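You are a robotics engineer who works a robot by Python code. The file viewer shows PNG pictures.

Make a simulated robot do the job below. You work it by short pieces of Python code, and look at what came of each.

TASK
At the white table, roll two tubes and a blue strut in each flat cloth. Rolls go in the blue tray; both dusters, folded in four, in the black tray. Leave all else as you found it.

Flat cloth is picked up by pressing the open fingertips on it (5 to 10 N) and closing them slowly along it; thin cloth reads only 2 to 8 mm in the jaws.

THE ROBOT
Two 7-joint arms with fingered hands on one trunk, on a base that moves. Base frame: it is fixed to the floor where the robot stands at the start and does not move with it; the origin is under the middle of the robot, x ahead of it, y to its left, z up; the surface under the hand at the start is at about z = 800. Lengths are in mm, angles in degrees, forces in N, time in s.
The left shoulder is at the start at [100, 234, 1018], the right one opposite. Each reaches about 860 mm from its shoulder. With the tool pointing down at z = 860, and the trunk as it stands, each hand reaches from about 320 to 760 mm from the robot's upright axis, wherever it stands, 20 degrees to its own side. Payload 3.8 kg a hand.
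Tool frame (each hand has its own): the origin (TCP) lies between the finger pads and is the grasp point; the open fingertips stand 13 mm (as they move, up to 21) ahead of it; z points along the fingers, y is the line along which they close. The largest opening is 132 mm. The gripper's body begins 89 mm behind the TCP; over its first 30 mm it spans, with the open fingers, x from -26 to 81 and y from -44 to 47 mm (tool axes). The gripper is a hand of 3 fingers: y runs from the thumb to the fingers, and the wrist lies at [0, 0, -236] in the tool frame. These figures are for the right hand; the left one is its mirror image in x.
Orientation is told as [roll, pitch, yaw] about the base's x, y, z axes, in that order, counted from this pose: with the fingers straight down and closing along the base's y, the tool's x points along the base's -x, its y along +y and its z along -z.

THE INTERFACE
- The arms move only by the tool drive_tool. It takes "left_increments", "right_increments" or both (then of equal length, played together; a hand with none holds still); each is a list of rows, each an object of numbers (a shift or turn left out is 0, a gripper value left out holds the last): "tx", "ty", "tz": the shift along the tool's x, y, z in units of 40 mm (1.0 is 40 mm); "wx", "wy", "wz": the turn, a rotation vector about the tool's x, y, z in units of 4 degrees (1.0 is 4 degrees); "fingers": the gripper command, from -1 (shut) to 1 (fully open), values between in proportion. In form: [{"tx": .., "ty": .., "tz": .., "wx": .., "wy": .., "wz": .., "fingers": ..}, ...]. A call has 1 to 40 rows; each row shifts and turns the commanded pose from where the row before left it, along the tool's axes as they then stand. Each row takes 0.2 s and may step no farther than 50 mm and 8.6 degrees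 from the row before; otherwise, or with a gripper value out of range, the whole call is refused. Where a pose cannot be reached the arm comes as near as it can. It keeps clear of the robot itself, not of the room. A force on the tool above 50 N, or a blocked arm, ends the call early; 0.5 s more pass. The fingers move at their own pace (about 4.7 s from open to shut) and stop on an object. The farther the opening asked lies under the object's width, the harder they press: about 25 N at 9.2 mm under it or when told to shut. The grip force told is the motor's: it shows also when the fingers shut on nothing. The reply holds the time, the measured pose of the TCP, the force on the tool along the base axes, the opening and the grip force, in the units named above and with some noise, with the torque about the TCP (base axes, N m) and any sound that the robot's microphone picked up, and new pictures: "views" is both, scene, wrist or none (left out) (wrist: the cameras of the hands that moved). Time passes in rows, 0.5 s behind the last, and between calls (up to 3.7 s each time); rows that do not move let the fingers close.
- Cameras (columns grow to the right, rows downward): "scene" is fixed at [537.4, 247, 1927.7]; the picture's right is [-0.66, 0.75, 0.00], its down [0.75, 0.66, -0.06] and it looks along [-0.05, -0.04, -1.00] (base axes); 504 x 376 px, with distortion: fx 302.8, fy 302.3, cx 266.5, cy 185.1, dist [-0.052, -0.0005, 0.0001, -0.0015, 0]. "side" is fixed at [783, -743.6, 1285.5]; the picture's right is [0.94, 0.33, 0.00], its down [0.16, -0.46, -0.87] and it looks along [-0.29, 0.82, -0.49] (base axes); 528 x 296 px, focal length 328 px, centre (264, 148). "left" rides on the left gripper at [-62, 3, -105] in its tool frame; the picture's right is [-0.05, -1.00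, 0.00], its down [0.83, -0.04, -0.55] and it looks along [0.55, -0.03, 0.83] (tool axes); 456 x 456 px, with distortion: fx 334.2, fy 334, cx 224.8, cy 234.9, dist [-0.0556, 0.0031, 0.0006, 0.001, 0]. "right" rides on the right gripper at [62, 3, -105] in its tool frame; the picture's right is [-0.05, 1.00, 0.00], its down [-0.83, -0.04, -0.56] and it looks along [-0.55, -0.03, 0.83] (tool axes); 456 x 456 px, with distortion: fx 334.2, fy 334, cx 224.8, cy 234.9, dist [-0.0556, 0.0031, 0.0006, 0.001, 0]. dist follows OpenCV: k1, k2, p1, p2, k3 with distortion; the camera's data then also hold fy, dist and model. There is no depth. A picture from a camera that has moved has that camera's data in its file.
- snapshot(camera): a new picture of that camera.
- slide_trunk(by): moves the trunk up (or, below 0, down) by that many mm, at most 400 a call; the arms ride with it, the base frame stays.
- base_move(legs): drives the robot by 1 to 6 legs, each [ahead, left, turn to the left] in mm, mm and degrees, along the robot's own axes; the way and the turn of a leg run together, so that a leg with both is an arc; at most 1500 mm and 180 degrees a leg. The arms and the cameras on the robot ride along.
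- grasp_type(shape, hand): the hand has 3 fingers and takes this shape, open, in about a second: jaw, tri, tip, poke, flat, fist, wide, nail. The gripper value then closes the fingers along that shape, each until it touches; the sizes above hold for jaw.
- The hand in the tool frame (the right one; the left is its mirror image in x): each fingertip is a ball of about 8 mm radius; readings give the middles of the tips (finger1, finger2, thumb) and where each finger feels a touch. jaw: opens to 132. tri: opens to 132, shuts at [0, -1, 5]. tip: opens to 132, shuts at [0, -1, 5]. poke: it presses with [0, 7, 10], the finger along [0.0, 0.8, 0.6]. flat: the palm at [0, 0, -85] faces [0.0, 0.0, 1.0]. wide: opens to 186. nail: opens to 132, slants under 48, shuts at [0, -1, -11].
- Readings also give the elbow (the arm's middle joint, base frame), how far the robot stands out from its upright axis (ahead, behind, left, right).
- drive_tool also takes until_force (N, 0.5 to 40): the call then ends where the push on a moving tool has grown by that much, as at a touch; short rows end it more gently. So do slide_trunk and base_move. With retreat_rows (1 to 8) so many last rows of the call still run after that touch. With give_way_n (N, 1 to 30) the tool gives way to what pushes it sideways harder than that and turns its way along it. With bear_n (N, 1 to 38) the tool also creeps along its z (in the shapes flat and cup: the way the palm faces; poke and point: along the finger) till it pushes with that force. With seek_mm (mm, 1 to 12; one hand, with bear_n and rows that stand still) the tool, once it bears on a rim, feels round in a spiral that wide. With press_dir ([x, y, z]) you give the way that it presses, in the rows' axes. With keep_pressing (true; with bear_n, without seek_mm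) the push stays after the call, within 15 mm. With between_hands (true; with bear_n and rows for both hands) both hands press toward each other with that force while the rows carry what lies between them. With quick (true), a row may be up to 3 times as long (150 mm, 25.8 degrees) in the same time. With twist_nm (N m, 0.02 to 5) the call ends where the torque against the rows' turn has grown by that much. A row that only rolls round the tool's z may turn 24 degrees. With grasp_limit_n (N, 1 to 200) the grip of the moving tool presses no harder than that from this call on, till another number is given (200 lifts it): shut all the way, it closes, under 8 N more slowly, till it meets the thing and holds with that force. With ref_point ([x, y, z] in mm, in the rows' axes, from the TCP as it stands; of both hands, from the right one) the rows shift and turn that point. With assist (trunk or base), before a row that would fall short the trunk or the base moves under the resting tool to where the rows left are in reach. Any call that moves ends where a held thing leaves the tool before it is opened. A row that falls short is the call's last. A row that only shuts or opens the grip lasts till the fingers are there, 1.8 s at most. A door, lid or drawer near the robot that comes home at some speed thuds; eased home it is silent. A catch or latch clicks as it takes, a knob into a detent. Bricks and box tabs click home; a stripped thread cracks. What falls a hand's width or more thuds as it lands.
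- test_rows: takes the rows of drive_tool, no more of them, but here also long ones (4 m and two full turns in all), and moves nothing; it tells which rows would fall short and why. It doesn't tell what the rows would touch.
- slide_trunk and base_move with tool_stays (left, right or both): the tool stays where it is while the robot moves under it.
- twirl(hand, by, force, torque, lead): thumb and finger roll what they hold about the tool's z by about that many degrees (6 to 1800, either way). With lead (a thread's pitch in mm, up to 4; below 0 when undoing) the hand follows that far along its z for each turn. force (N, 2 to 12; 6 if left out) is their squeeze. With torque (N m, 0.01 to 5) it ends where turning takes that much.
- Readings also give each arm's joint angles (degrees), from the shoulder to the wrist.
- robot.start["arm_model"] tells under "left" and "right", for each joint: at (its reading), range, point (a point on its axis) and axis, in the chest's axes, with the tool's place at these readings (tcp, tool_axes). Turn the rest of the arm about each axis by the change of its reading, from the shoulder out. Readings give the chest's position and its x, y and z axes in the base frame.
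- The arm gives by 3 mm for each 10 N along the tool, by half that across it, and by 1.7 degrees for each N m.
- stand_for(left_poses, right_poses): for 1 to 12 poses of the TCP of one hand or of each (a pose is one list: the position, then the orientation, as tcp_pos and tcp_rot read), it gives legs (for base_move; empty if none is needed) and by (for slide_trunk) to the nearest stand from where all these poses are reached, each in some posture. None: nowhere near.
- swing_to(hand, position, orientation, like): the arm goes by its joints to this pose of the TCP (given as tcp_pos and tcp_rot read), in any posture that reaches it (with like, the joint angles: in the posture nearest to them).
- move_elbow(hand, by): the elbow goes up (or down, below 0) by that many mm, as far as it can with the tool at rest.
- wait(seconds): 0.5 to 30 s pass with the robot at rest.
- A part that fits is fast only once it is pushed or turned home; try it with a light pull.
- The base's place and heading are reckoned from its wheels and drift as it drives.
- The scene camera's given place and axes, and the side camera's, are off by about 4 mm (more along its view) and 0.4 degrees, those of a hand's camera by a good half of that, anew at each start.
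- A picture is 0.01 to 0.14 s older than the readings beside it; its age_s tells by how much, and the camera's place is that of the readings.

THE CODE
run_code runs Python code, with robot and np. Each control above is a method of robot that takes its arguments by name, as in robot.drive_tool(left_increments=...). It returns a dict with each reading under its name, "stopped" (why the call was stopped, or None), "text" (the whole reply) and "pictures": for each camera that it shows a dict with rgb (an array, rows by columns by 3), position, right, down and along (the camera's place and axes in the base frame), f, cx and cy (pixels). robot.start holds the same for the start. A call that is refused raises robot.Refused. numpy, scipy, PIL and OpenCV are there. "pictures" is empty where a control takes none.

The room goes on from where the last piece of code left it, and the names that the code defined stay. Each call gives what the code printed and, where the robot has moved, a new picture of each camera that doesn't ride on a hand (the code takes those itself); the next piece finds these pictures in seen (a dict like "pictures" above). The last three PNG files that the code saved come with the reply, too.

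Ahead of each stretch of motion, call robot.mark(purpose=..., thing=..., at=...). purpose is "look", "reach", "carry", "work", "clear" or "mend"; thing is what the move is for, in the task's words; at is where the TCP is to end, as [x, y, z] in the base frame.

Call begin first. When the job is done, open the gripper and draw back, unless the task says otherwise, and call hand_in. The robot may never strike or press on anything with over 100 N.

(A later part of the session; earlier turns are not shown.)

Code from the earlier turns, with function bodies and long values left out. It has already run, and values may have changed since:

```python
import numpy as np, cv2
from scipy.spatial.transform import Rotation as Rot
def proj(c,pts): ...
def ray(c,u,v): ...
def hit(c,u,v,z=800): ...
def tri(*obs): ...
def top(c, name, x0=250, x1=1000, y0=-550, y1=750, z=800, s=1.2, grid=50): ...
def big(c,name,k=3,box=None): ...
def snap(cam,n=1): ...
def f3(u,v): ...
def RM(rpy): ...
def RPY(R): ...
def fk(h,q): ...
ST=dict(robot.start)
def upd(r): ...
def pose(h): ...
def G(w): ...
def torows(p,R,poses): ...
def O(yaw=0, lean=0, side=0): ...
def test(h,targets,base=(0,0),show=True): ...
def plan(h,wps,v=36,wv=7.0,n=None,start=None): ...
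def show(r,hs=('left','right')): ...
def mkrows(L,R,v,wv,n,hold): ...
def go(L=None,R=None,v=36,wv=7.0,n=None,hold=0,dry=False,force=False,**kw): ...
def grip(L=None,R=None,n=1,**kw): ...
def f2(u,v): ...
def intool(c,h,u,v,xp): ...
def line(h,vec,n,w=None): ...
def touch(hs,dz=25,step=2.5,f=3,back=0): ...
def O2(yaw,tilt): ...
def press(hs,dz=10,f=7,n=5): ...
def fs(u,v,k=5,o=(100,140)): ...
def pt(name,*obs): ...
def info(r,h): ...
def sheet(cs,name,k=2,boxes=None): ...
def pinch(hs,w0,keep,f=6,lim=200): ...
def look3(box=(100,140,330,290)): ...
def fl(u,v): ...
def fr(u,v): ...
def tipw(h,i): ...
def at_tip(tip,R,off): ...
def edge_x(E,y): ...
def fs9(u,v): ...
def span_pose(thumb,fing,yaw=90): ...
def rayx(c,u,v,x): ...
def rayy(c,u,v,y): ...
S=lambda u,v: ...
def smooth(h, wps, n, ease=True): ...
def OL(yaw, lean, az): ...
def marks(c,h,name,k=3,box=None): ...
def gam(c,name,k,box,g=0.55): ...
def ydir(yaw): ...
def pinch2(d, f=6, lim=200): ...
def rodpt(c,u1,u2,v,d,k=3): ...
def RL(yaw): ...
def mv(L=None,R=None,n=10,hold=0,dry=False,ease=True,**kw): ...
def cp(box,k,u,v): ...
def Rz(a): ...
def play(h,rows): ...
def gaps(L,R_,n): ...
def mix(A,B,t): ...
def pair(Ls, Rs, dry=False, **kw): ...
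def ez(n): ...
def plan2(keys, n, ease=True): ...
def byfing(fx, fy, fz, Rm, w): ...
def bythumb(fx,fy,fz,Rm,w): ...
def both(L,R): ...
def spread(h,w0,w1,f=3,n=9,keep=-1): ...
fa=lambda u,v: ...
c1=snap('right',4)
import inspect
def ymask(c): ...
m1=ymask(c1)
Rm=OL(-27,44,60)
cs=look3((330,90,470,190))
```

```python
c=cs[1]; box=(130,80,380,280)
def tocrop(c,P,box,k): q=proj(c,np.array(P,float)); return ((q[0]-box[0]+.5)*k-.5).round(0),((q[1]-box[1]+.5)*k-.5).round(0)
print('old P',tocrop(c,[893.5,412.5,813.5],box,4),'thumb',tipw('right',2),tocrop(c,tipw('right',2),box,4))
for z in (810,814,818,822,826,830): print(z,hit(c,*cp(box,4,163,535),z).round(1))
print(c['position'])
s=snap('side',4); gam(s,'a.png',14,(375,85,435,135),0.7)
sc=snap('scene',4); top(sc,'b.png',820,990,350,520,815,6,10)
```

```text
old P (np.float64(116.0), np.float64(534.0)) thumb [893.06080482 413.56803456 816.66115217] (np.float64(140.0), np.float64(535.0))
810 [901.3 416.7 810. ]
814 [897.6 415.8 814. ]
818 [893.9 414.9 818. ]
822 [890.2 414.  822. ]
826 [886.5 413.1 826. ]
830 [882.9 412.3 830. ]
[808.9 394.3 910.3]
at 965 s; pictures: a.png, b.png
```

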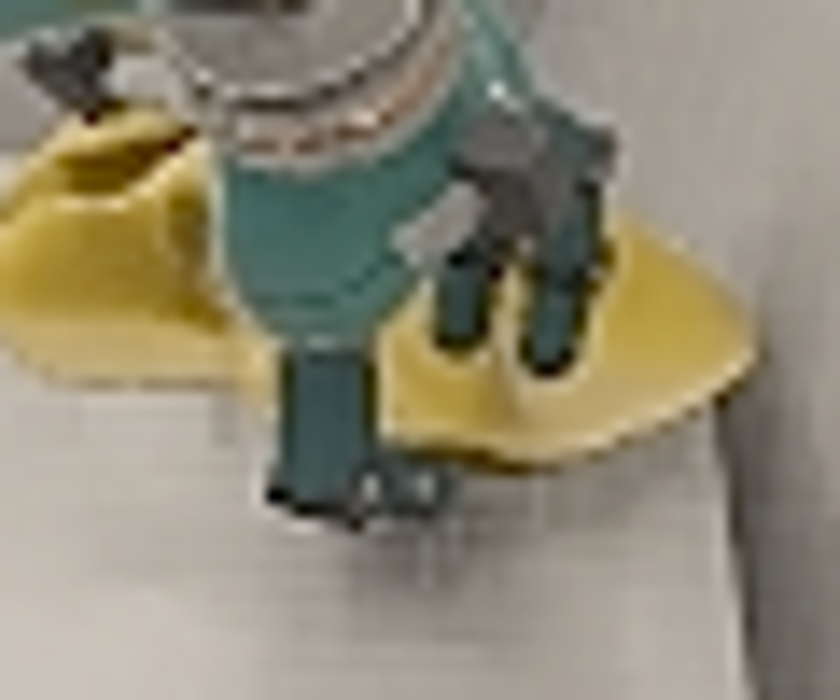

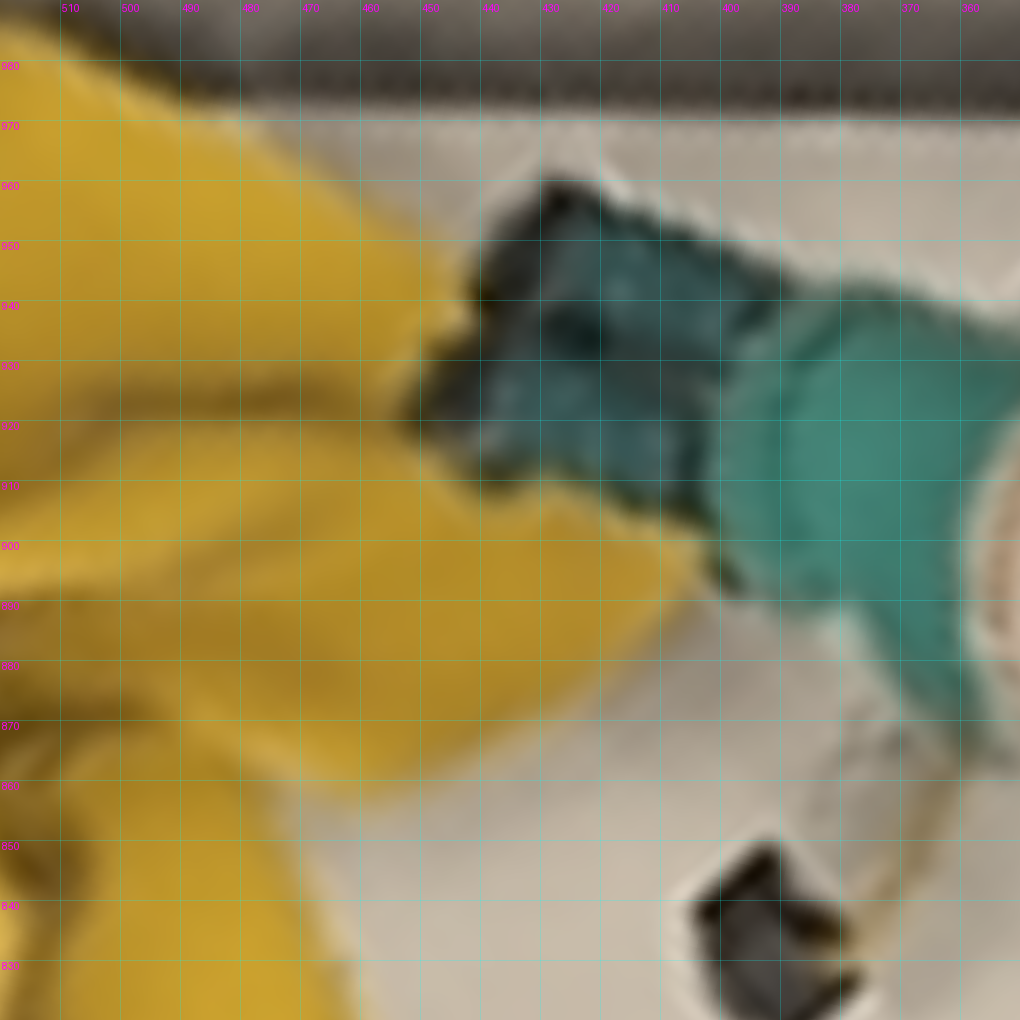

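```python
Rm=OL(-20,47,68)
r=mv(R=[bythumb(892.5,426,817,mix(OL(-27,44,60),Rm,.5),26),bythumb(892,441,817.5,Rm,26)],n=6,hold=1)
cs=look3((330,90,470,190)); gam(cs[1],'b.png',4,(130,80,380,280))
print(tipw('right',2),tipw('right',0),tipw('right',1))
```

```text
right p [894.7, 452.3, 835.5] rot [47.3, -1.4, -20.7] F [0.4, -0.4, 0.6] w 26.7 gf 0.1 q [122, 9, -54, 6, 106, -58, -58]
  > right joints allow a turn about the tool's z of: [230.0, -120.0]
[890.55040279 441.13996869 816.54730773] [889.49716135 473.57543806 847.10759256] [911.37301051 464.71107387 847.52023153]
at 968 s; pictures: scene, side, a.png, c.png, b.png
```

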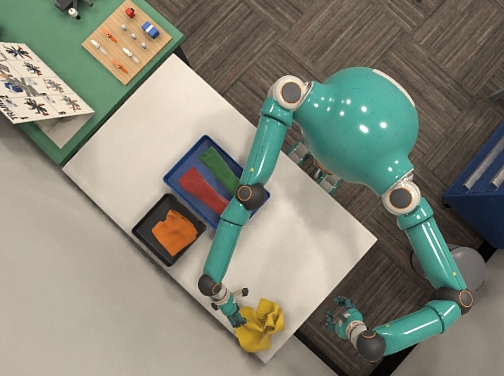

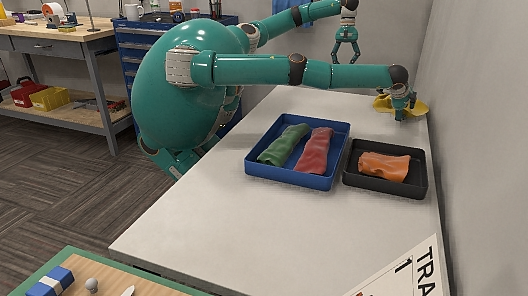

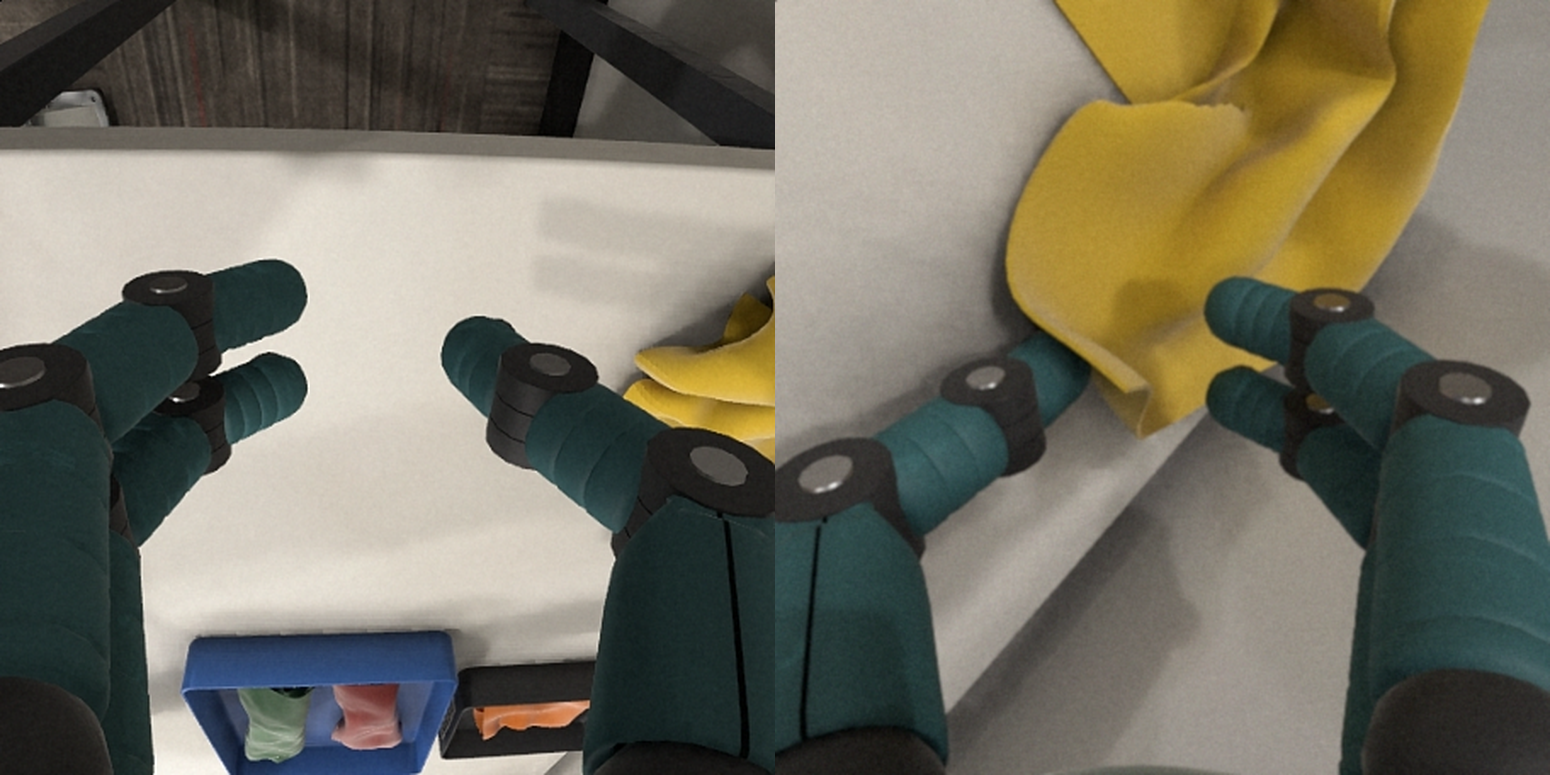

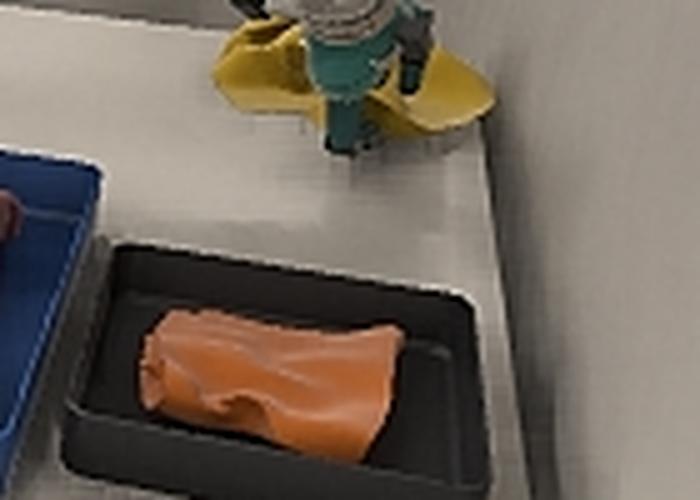

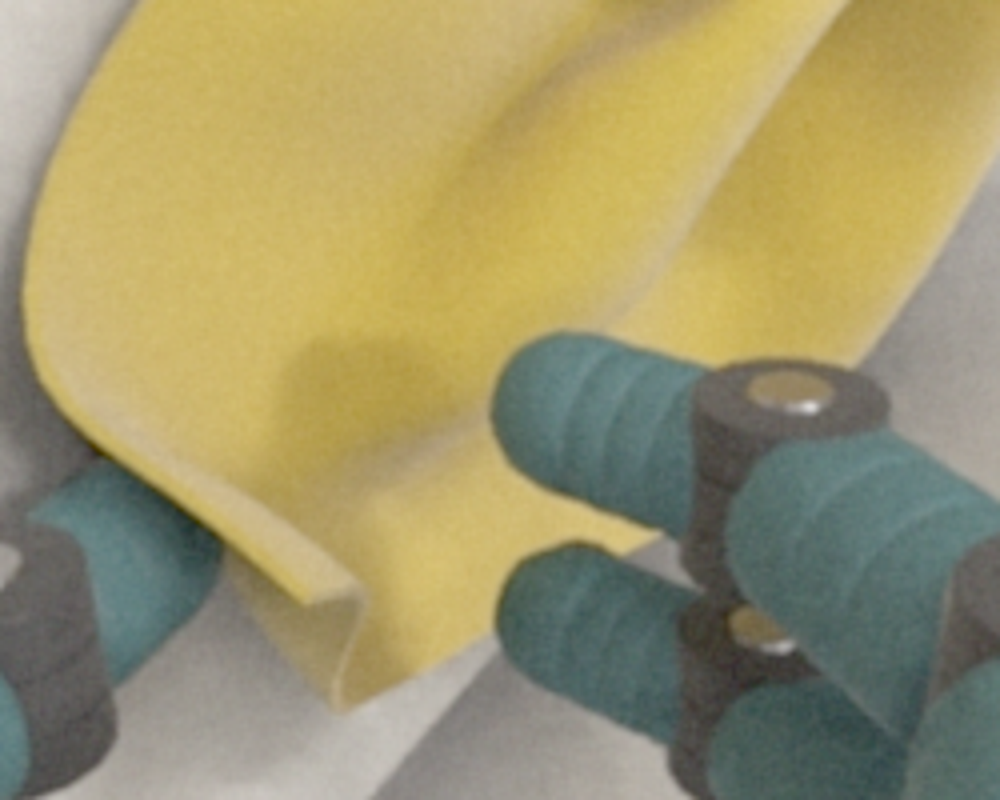

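```python
c=cs[1]; p,R=pose('right')
for nm,(u,v) in dict(tip=(305,605),mid=(362,592),kink=(345,712),e1=(200,520),e2=(30,350),far=(500,635)).items():
    print(nm)
    for z in (808,815,822,830,838,846):
        q=hit(c,*cp(box,4,u,v),z); print('   ',q.round(0),(R.T@(q-p)).round(0))
s=snap('side',4); gam(s,'a.png',14,(375,80,435,130),0.7)
sc=snap('scene',4); top(sc,'b.png',820,990,370,540,825,6,10)
```

```text
tip
    [924. 455. 808.] [-25. -12.  29.]
    [915. 452. 815.] [-19. -11.  19.]
    [907. 448. 822.] [-13. -10.  10.]
    [898. 444. 830.] [-6. -9. -1.]
    [889. 440. 838.] [  1.  -7. -12.]
    [879. 436. 846.] [  8.  -6. -23.]
mid
    [930. 463. 808.] [-28.  -5.  36.]
    [921. 459. 815.] [-22.  -5.  26.]
    [913. 455. 822.] [-16.  -4.  16.]
    [903. 450. 830.] [-8. -4.  5.]
    [893. 445. 838.] [-1. -3. -7.]
    [883. 441. 846.] [  6.  -2. -18.]
kink
    [944. 454. 808.] [-45.  -8.  33.]
    [934. 450. 815.] [-37.  -8.  23.]
    [925. 447. 822.] [-30.  -7.  14.]
    [914. 443. 830.] [-21.  -6.   2.]
    [903. 439. 838.] [-13.  -5.  -9.]
    [892. 435. 846.] [ -4.  -4. -20.]
e1
    [902. 449. 808.] [ -7. -21.  18.]
    [895. 446. 815.] [ -2. -19.   9.]
    [888. 443. 822.] [  3. -18.   1.]
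    [881. 439. 830.] [  8. -16.  -9.]
    [873. 435. 838.] [ 14. -14. -19.]
    [866. 432. 846.] [ 19. -12. -29.]
e2
    [873. 442. 808.] [ 18. -31.   6.]
    [868. 440. 815.] [ 21. -29.  -2.]
    [864. 437. 822.] [ 24. -27. -10.]
    [858. 434. 830.] [ 28. -24. -19.]
    [853. 431. 838.] [ 31. -21. -28.]
    [848. 428. 846.] [ 35. -18. -37.]
far
    [960. 482. 808.] [-50.  13.  57.]
    [950. 476. 815.] [-42.  13.  45.]
    [939. 471. 822.] [-34.  12.  34.]
    [927. 465. 830.] [-25.  11.  21.]
    [914. 458. 838.] [-16.  10.   8.]
    [902. 452. 846.] [-7.  9. -5.]
at 968 s; pictures: a.png, b.png
```

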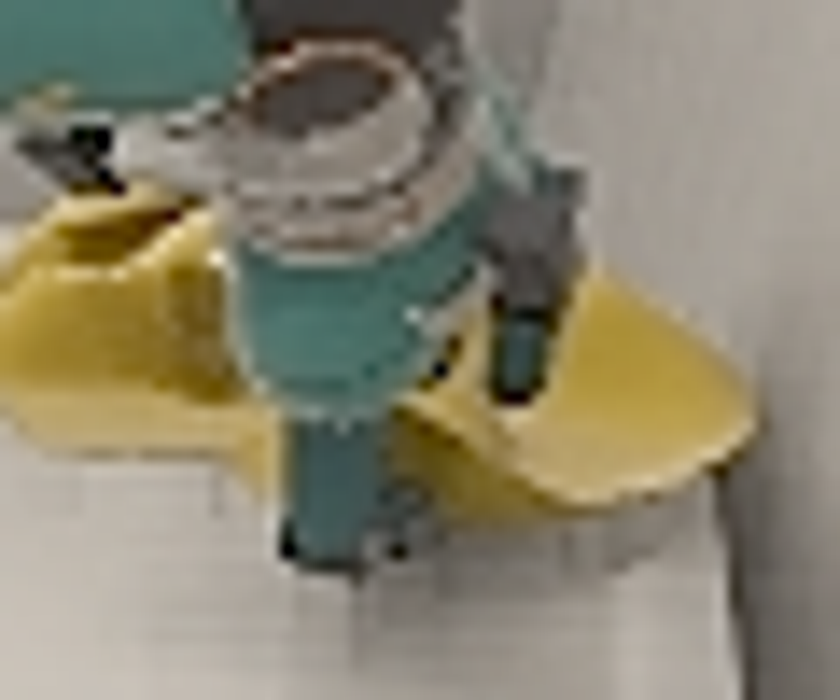

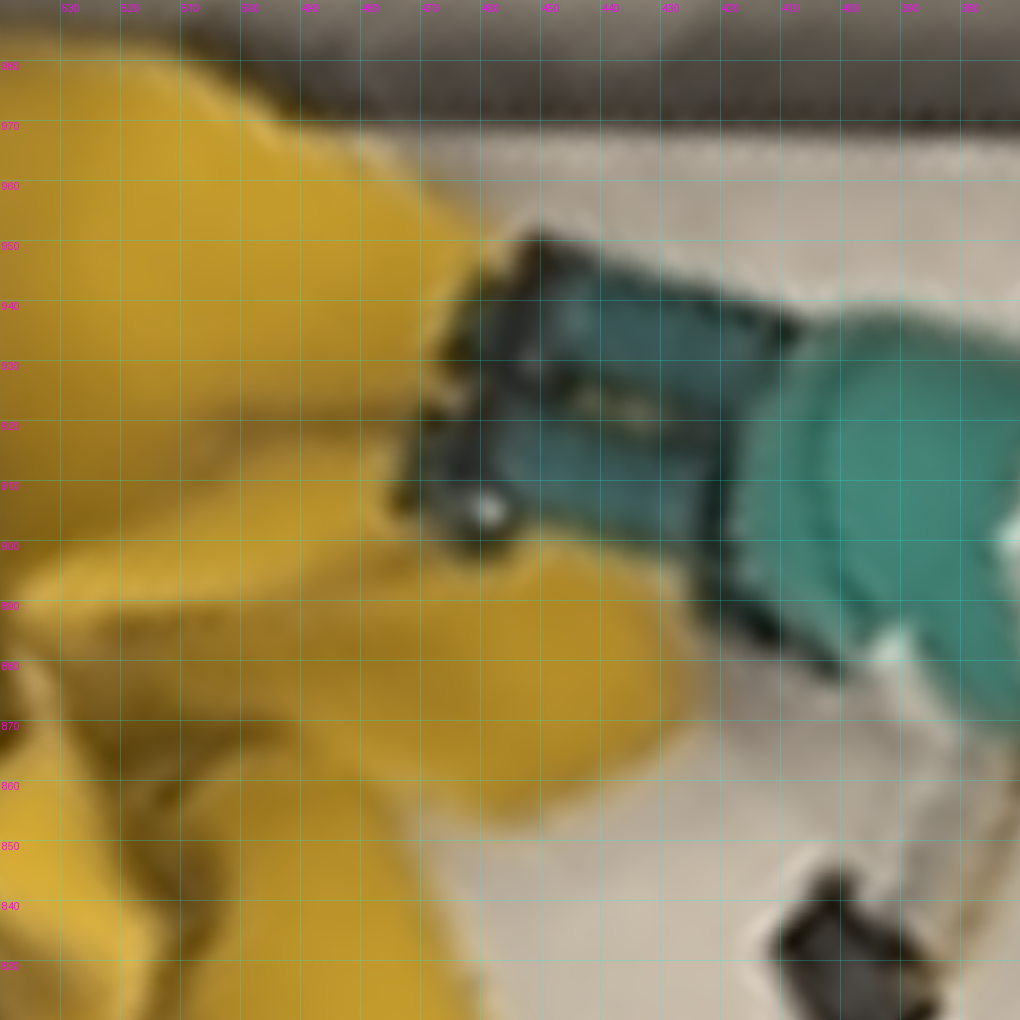

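```python
r=upd(robot.drive_tool(right_increments=[dict(fingers=-1)]+[dict()]*4)); show(r,['right']); print(r['right_fingertips'],r.get('right_touch'))
cs=look3((330,90,470,190)); gam(cs[1],'b.png',4,(130,110,380,310))
```

```text
right p [894.7, 452.3, 836.0] rot [47.3, -1.4, -20.7] F [0.0, 0.1, 0.4] w 0.0 gf 25.0 q [122, 9, -54, 6, 106, -58, -59]
  > right joints allow a turn about the tool's z of: [230.0, -120.0]
[[12.0, 3.9, 7.5], [-11.9, -0.1, 5.5], [-0.8, -9.0, 5.6]] None
at 972 s; pictures: scene, side, a.png, c.png, b.png
```

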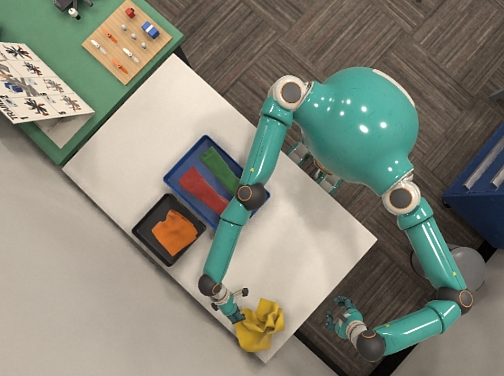

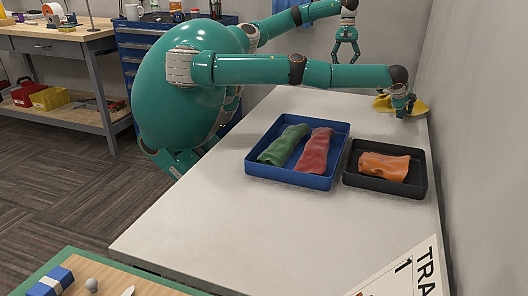

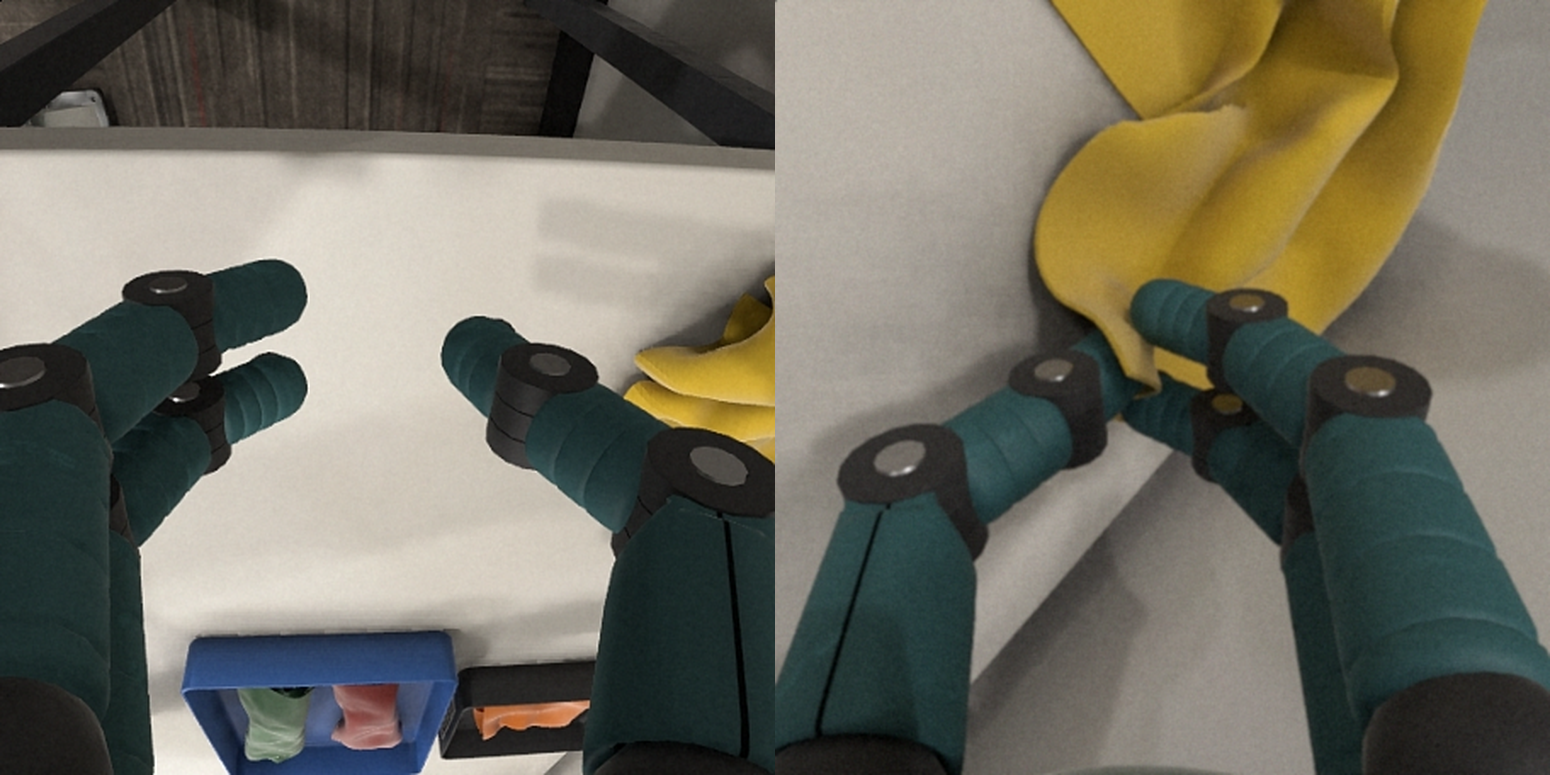

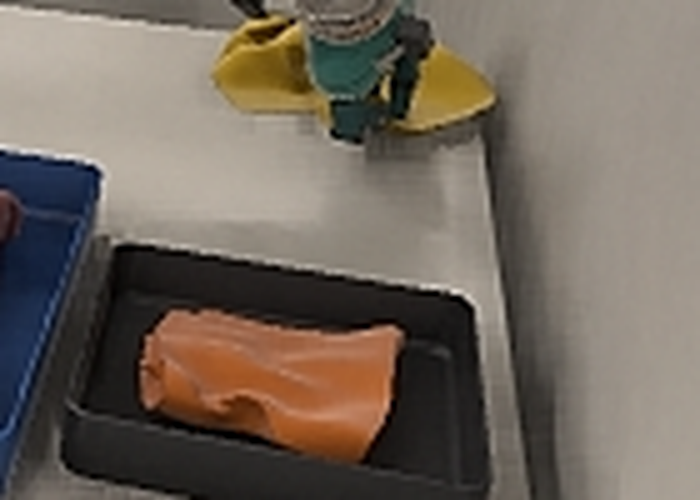

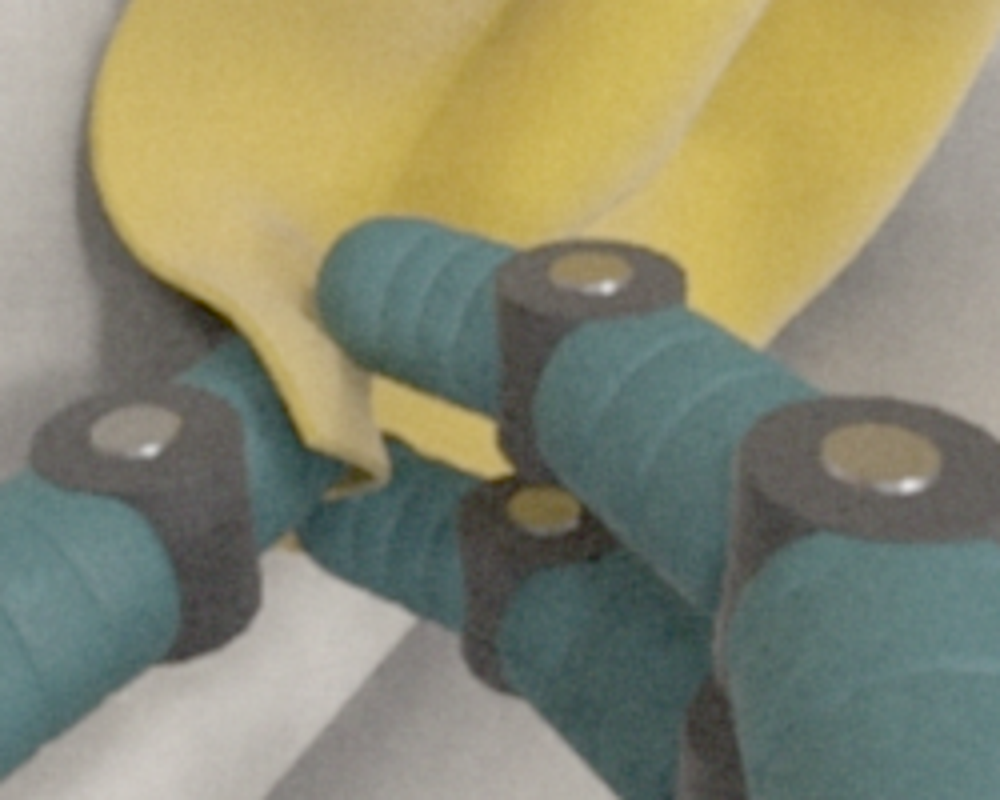

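```python
pa=[((870,440,880),OL(-15,45,55)),((790,420,990),O(15,32,18)),((710,390,1100),O(60,24,12)),((670,370,1150),O(90,20,10))]
pb=[((870,440,880),OL(-25,45,55)),((790,420,990),O(-45,32,18)),((710,390,1100),O(-75,24,12)),((670,370,1150),O(-90,20,10))]
mv(R=pa,n=22,dry=True); mv(R=pb,n=22,dry=True)
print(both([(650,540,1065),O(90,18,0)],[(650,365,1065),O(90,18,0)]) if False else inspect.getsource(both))
```

```text
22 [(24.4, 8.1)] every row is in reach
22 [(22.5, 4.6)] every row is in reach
at 976 s; pictures: scene, side
```

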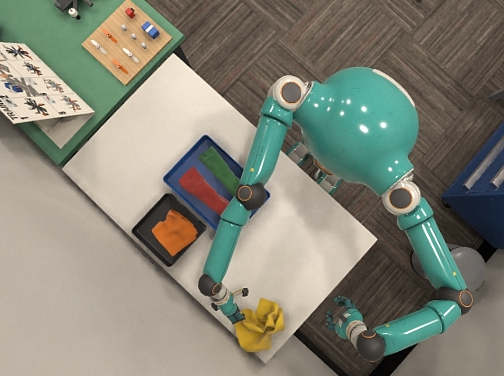

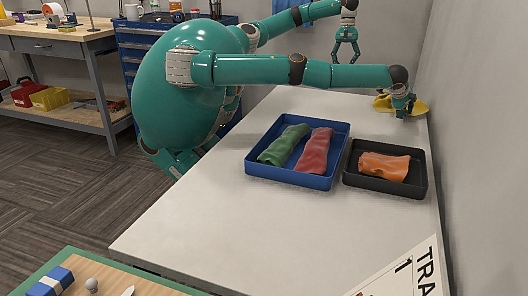

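```python
robot.mark(purpose='carry',thing='yellow duster',at=[670,370,1150])
r=mv(R=pa,n=30,hold=2)
cs=look3((260,0,460,150)); print(r['stopped'])
```

```text
right p [672.0, 370.2, 1150.5] rot [-20.0, -9.8, 90.0] F [0.5, 0.0, -0.7] w 0.0 gf 25.3 q [156, 38, -69, 68, 103, -101, -108]
  > right joints allow a turn about the tool's z of: [280.0, -60.0]
None
at 985 s; pictures: scene, side, a.png, c.png
```

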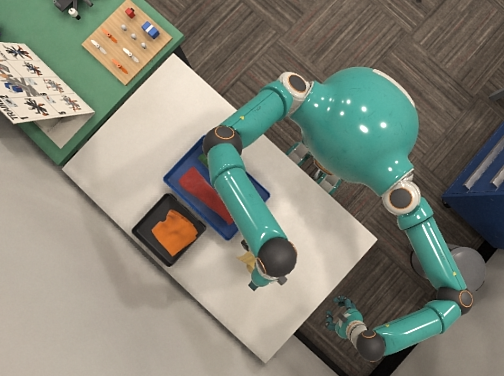

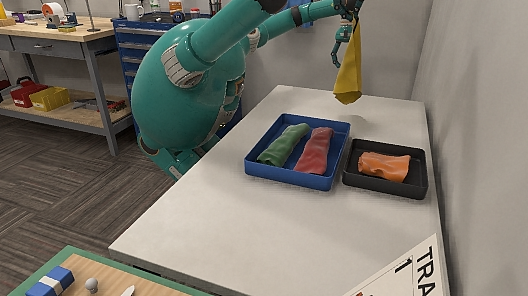

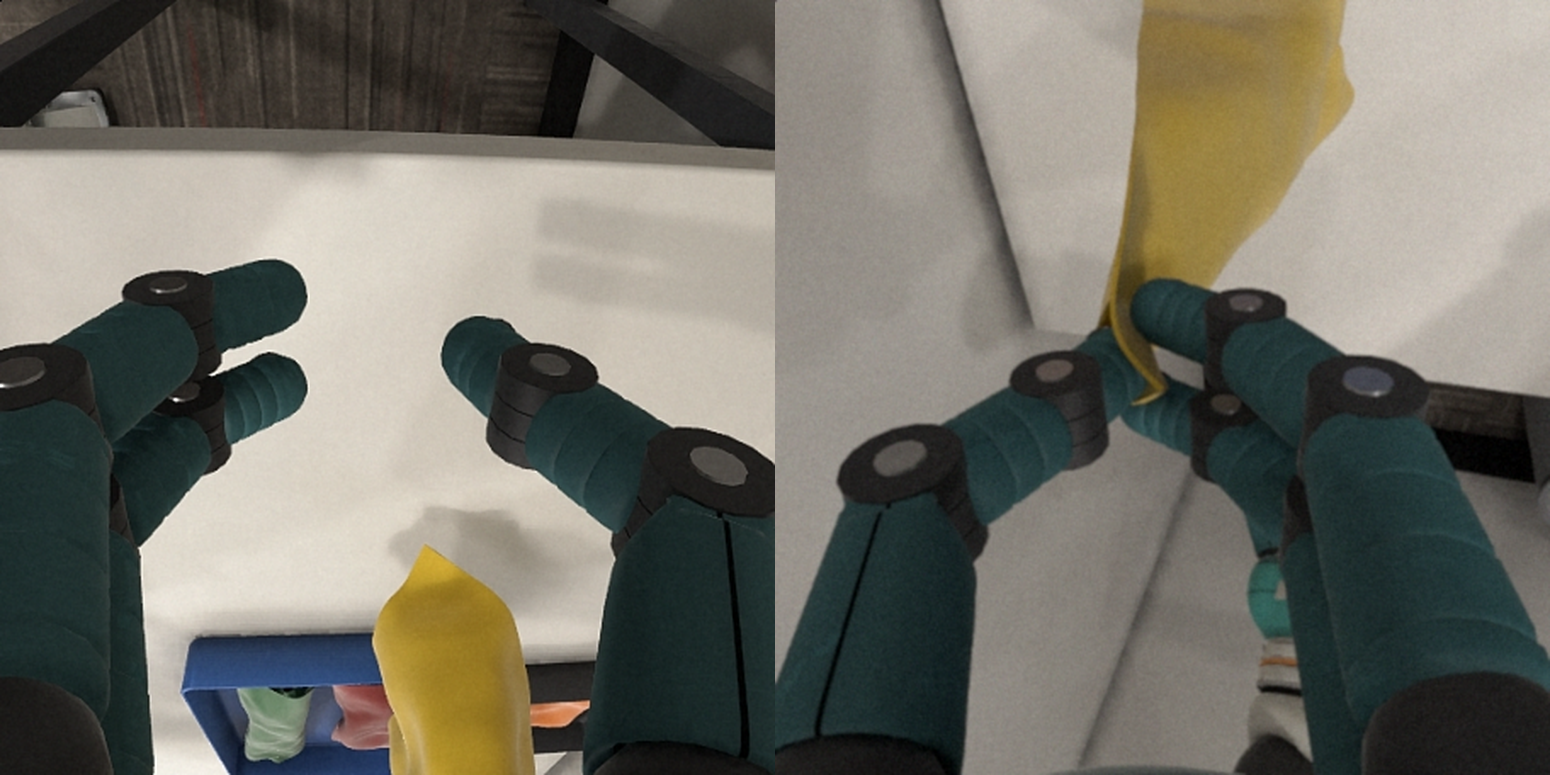

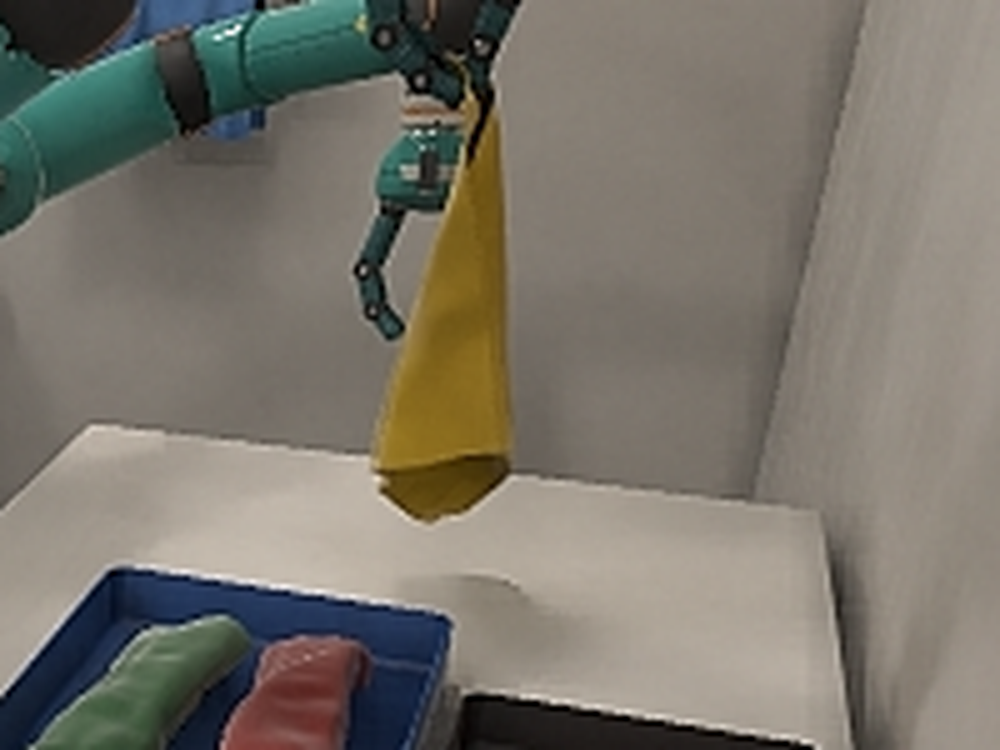

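```python
s=snap('side',6); gam(s,'a.png',12,(315,0,385,115),0.65)
sc=snap('scene',6); gam(sc,'b.png',12,(220,225,300,300),0.7)
gam(cs[1],'c.png',3,(150,0,400,260),0.8)
print(proj(sc,np.array([680,360,1150.])),proj(s,np.array([680,360,1150.])))
```

```text
[262.78247248 274.95111133] [352.30112913  14.66678576]
at 992 s; pictures: a.png, b.png, c.png
```

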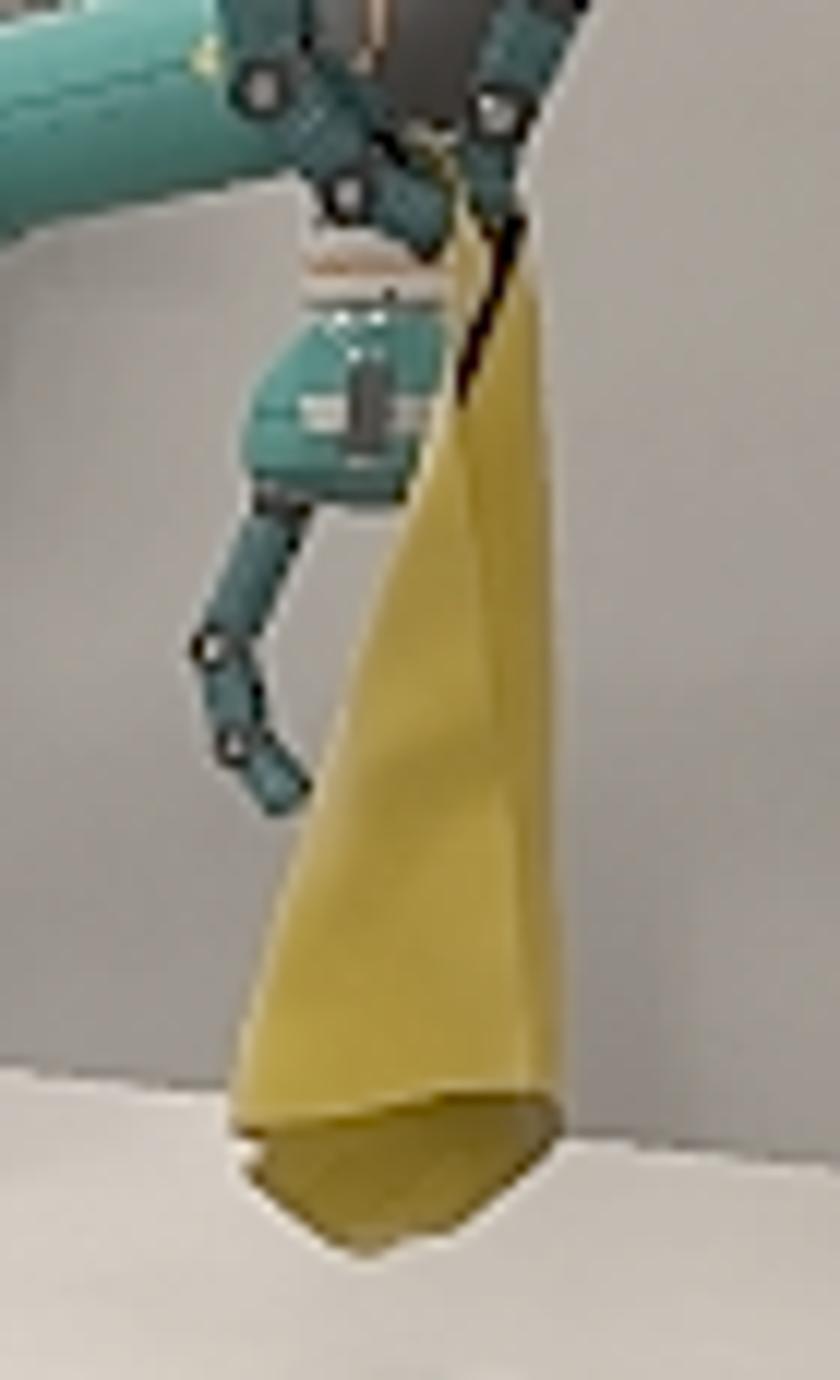

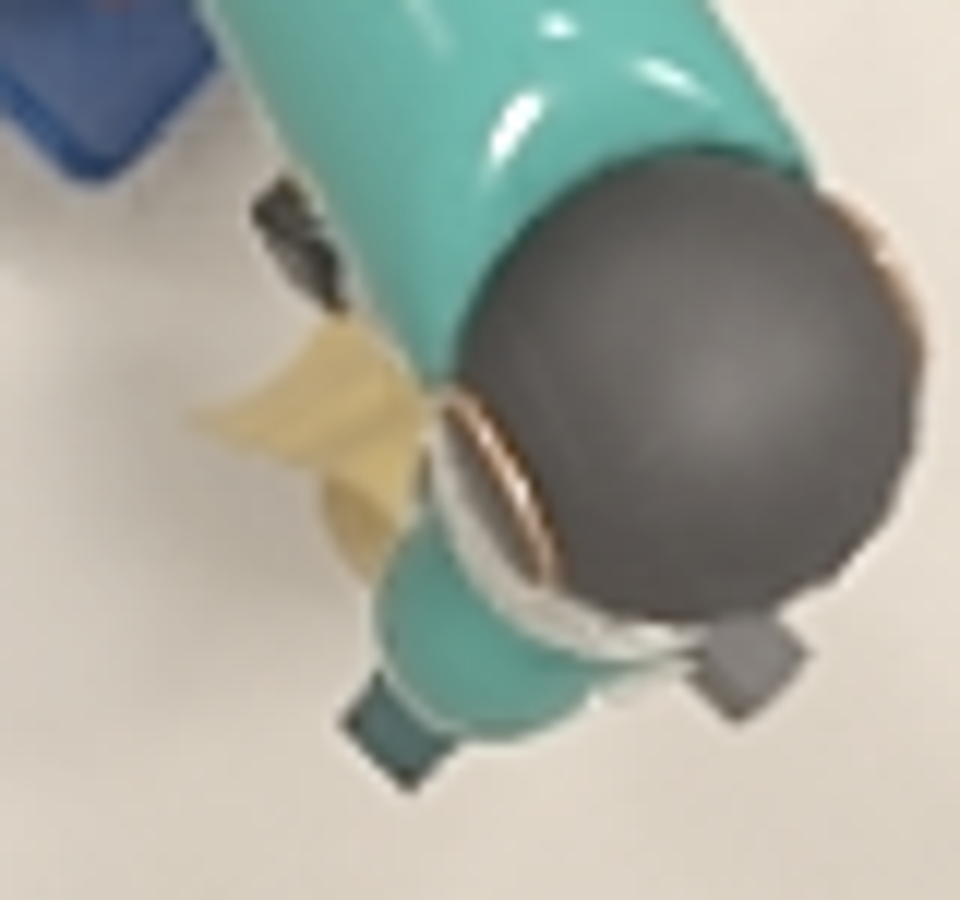

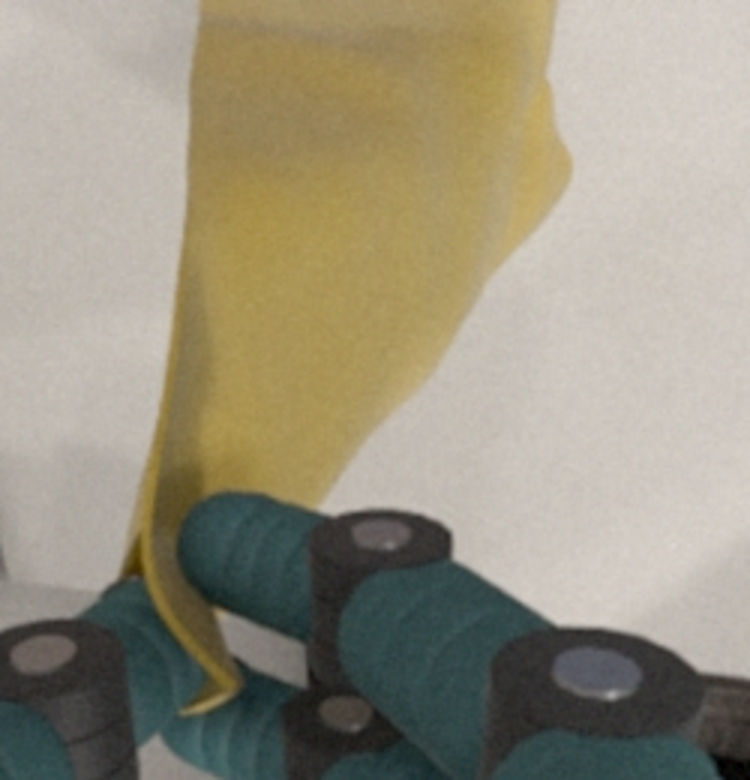

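```python
bs=(315,0,385,115); bc=(220,225,300,300)
Q=pt('Q',(sc,*cp(bc,12,190,415)),(s,*cp(bs,12,532,1095)))
pt('Qfold',(sc,*cp(bc,12,335,318)),(s,*cp(bs,12,330,1125)))
pt('S?',(sc,*cp(bc,12,322,485)),(s,*cp(bs,12,565,1115)))
pt('S2?',(sc,*cp(bc,12,365,575)),(s,*cp(bs,12,565,1115)))
B=pt('bottom',(cs[0],*fl(427,545)),(s,*cp(bs,12,368,1258)))
for y in (300,340,380,420): print(y,rayy(s,*cp(bs,12,235,1130),y).round(0),rayy(s,*cp(bs,12,565,1115),y).round(0), rayy(cs[0],*fl(375,640),y).round(0), rayy(cs[0],*fl(515,620),y).round(0))
```

```text
Q [737.5 290.4 937. ] [2. 2.]
Qfold [690.2 302.6 919.3] [6.7 6.7]
S? [738.5 332.  916.8] [4.5 4.5]
S2? [744.  357.2 909.7] [2. 2.]
bottom [681.2 438.3 828.2] [5.8 5.8]
300 [659. 300. 914.] [744. 300. 929.] [647. 300. 825.] [758. 300. 814.]
340 [654. 340. 900.] [743. 340. 915.] [646. 340. 842.] [746. 340. 832.]
380 [649. 380. 886.] [741. 380. 901.] [644. 380. 859.] [735. 380. 850.]
420 [644. 420. 872.] [740. 420. 888.] [643. 420. 876.] [723. 420. 868.]
at 992 s; pictures: none, as the robot has not moved
```

```python
def RZ(a): return Rot.from_euler('z',a,degrees=True).as_matrix()
robot.mark(purpose='reach',thing='yellow duster',at=[675,560,945])
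r=mv(L=[((675,560,945),O(90,0,-62),28)],R=[((685,365,1160),RZ(28)@O(90,44,-14))],n=12,hold=4)
cs=look3((280,0,440,130)); 
sc=snap('scene',6); top(sc,'b.png',560,860,220,560,920,3.2,50)
```

```text
left p [675.0, 560.3, 944.6] rot [-0.1, 62.2, 90.1] F [-0.1, 0.0, 0.9] w 26.5 gf 0.1 q [79, 88, -37, 87, -30, 76, 16]
right p [684.9, 364.7, 1160.0] rot [-43.9, 13.7, 118.0] F [0.7, 0.2, -0.3] w 0.0 gf 24.9 q [156, 46, -71, 92, 85, -91, -131]
  > left joints allow a turn about the tool's z of: [210.0, -170.0]
  > right joints allow a turn about the tool's z of: [310.0, -40.0]
at 998 s; pictures: scene, side, a.png, c.png, b.png
```

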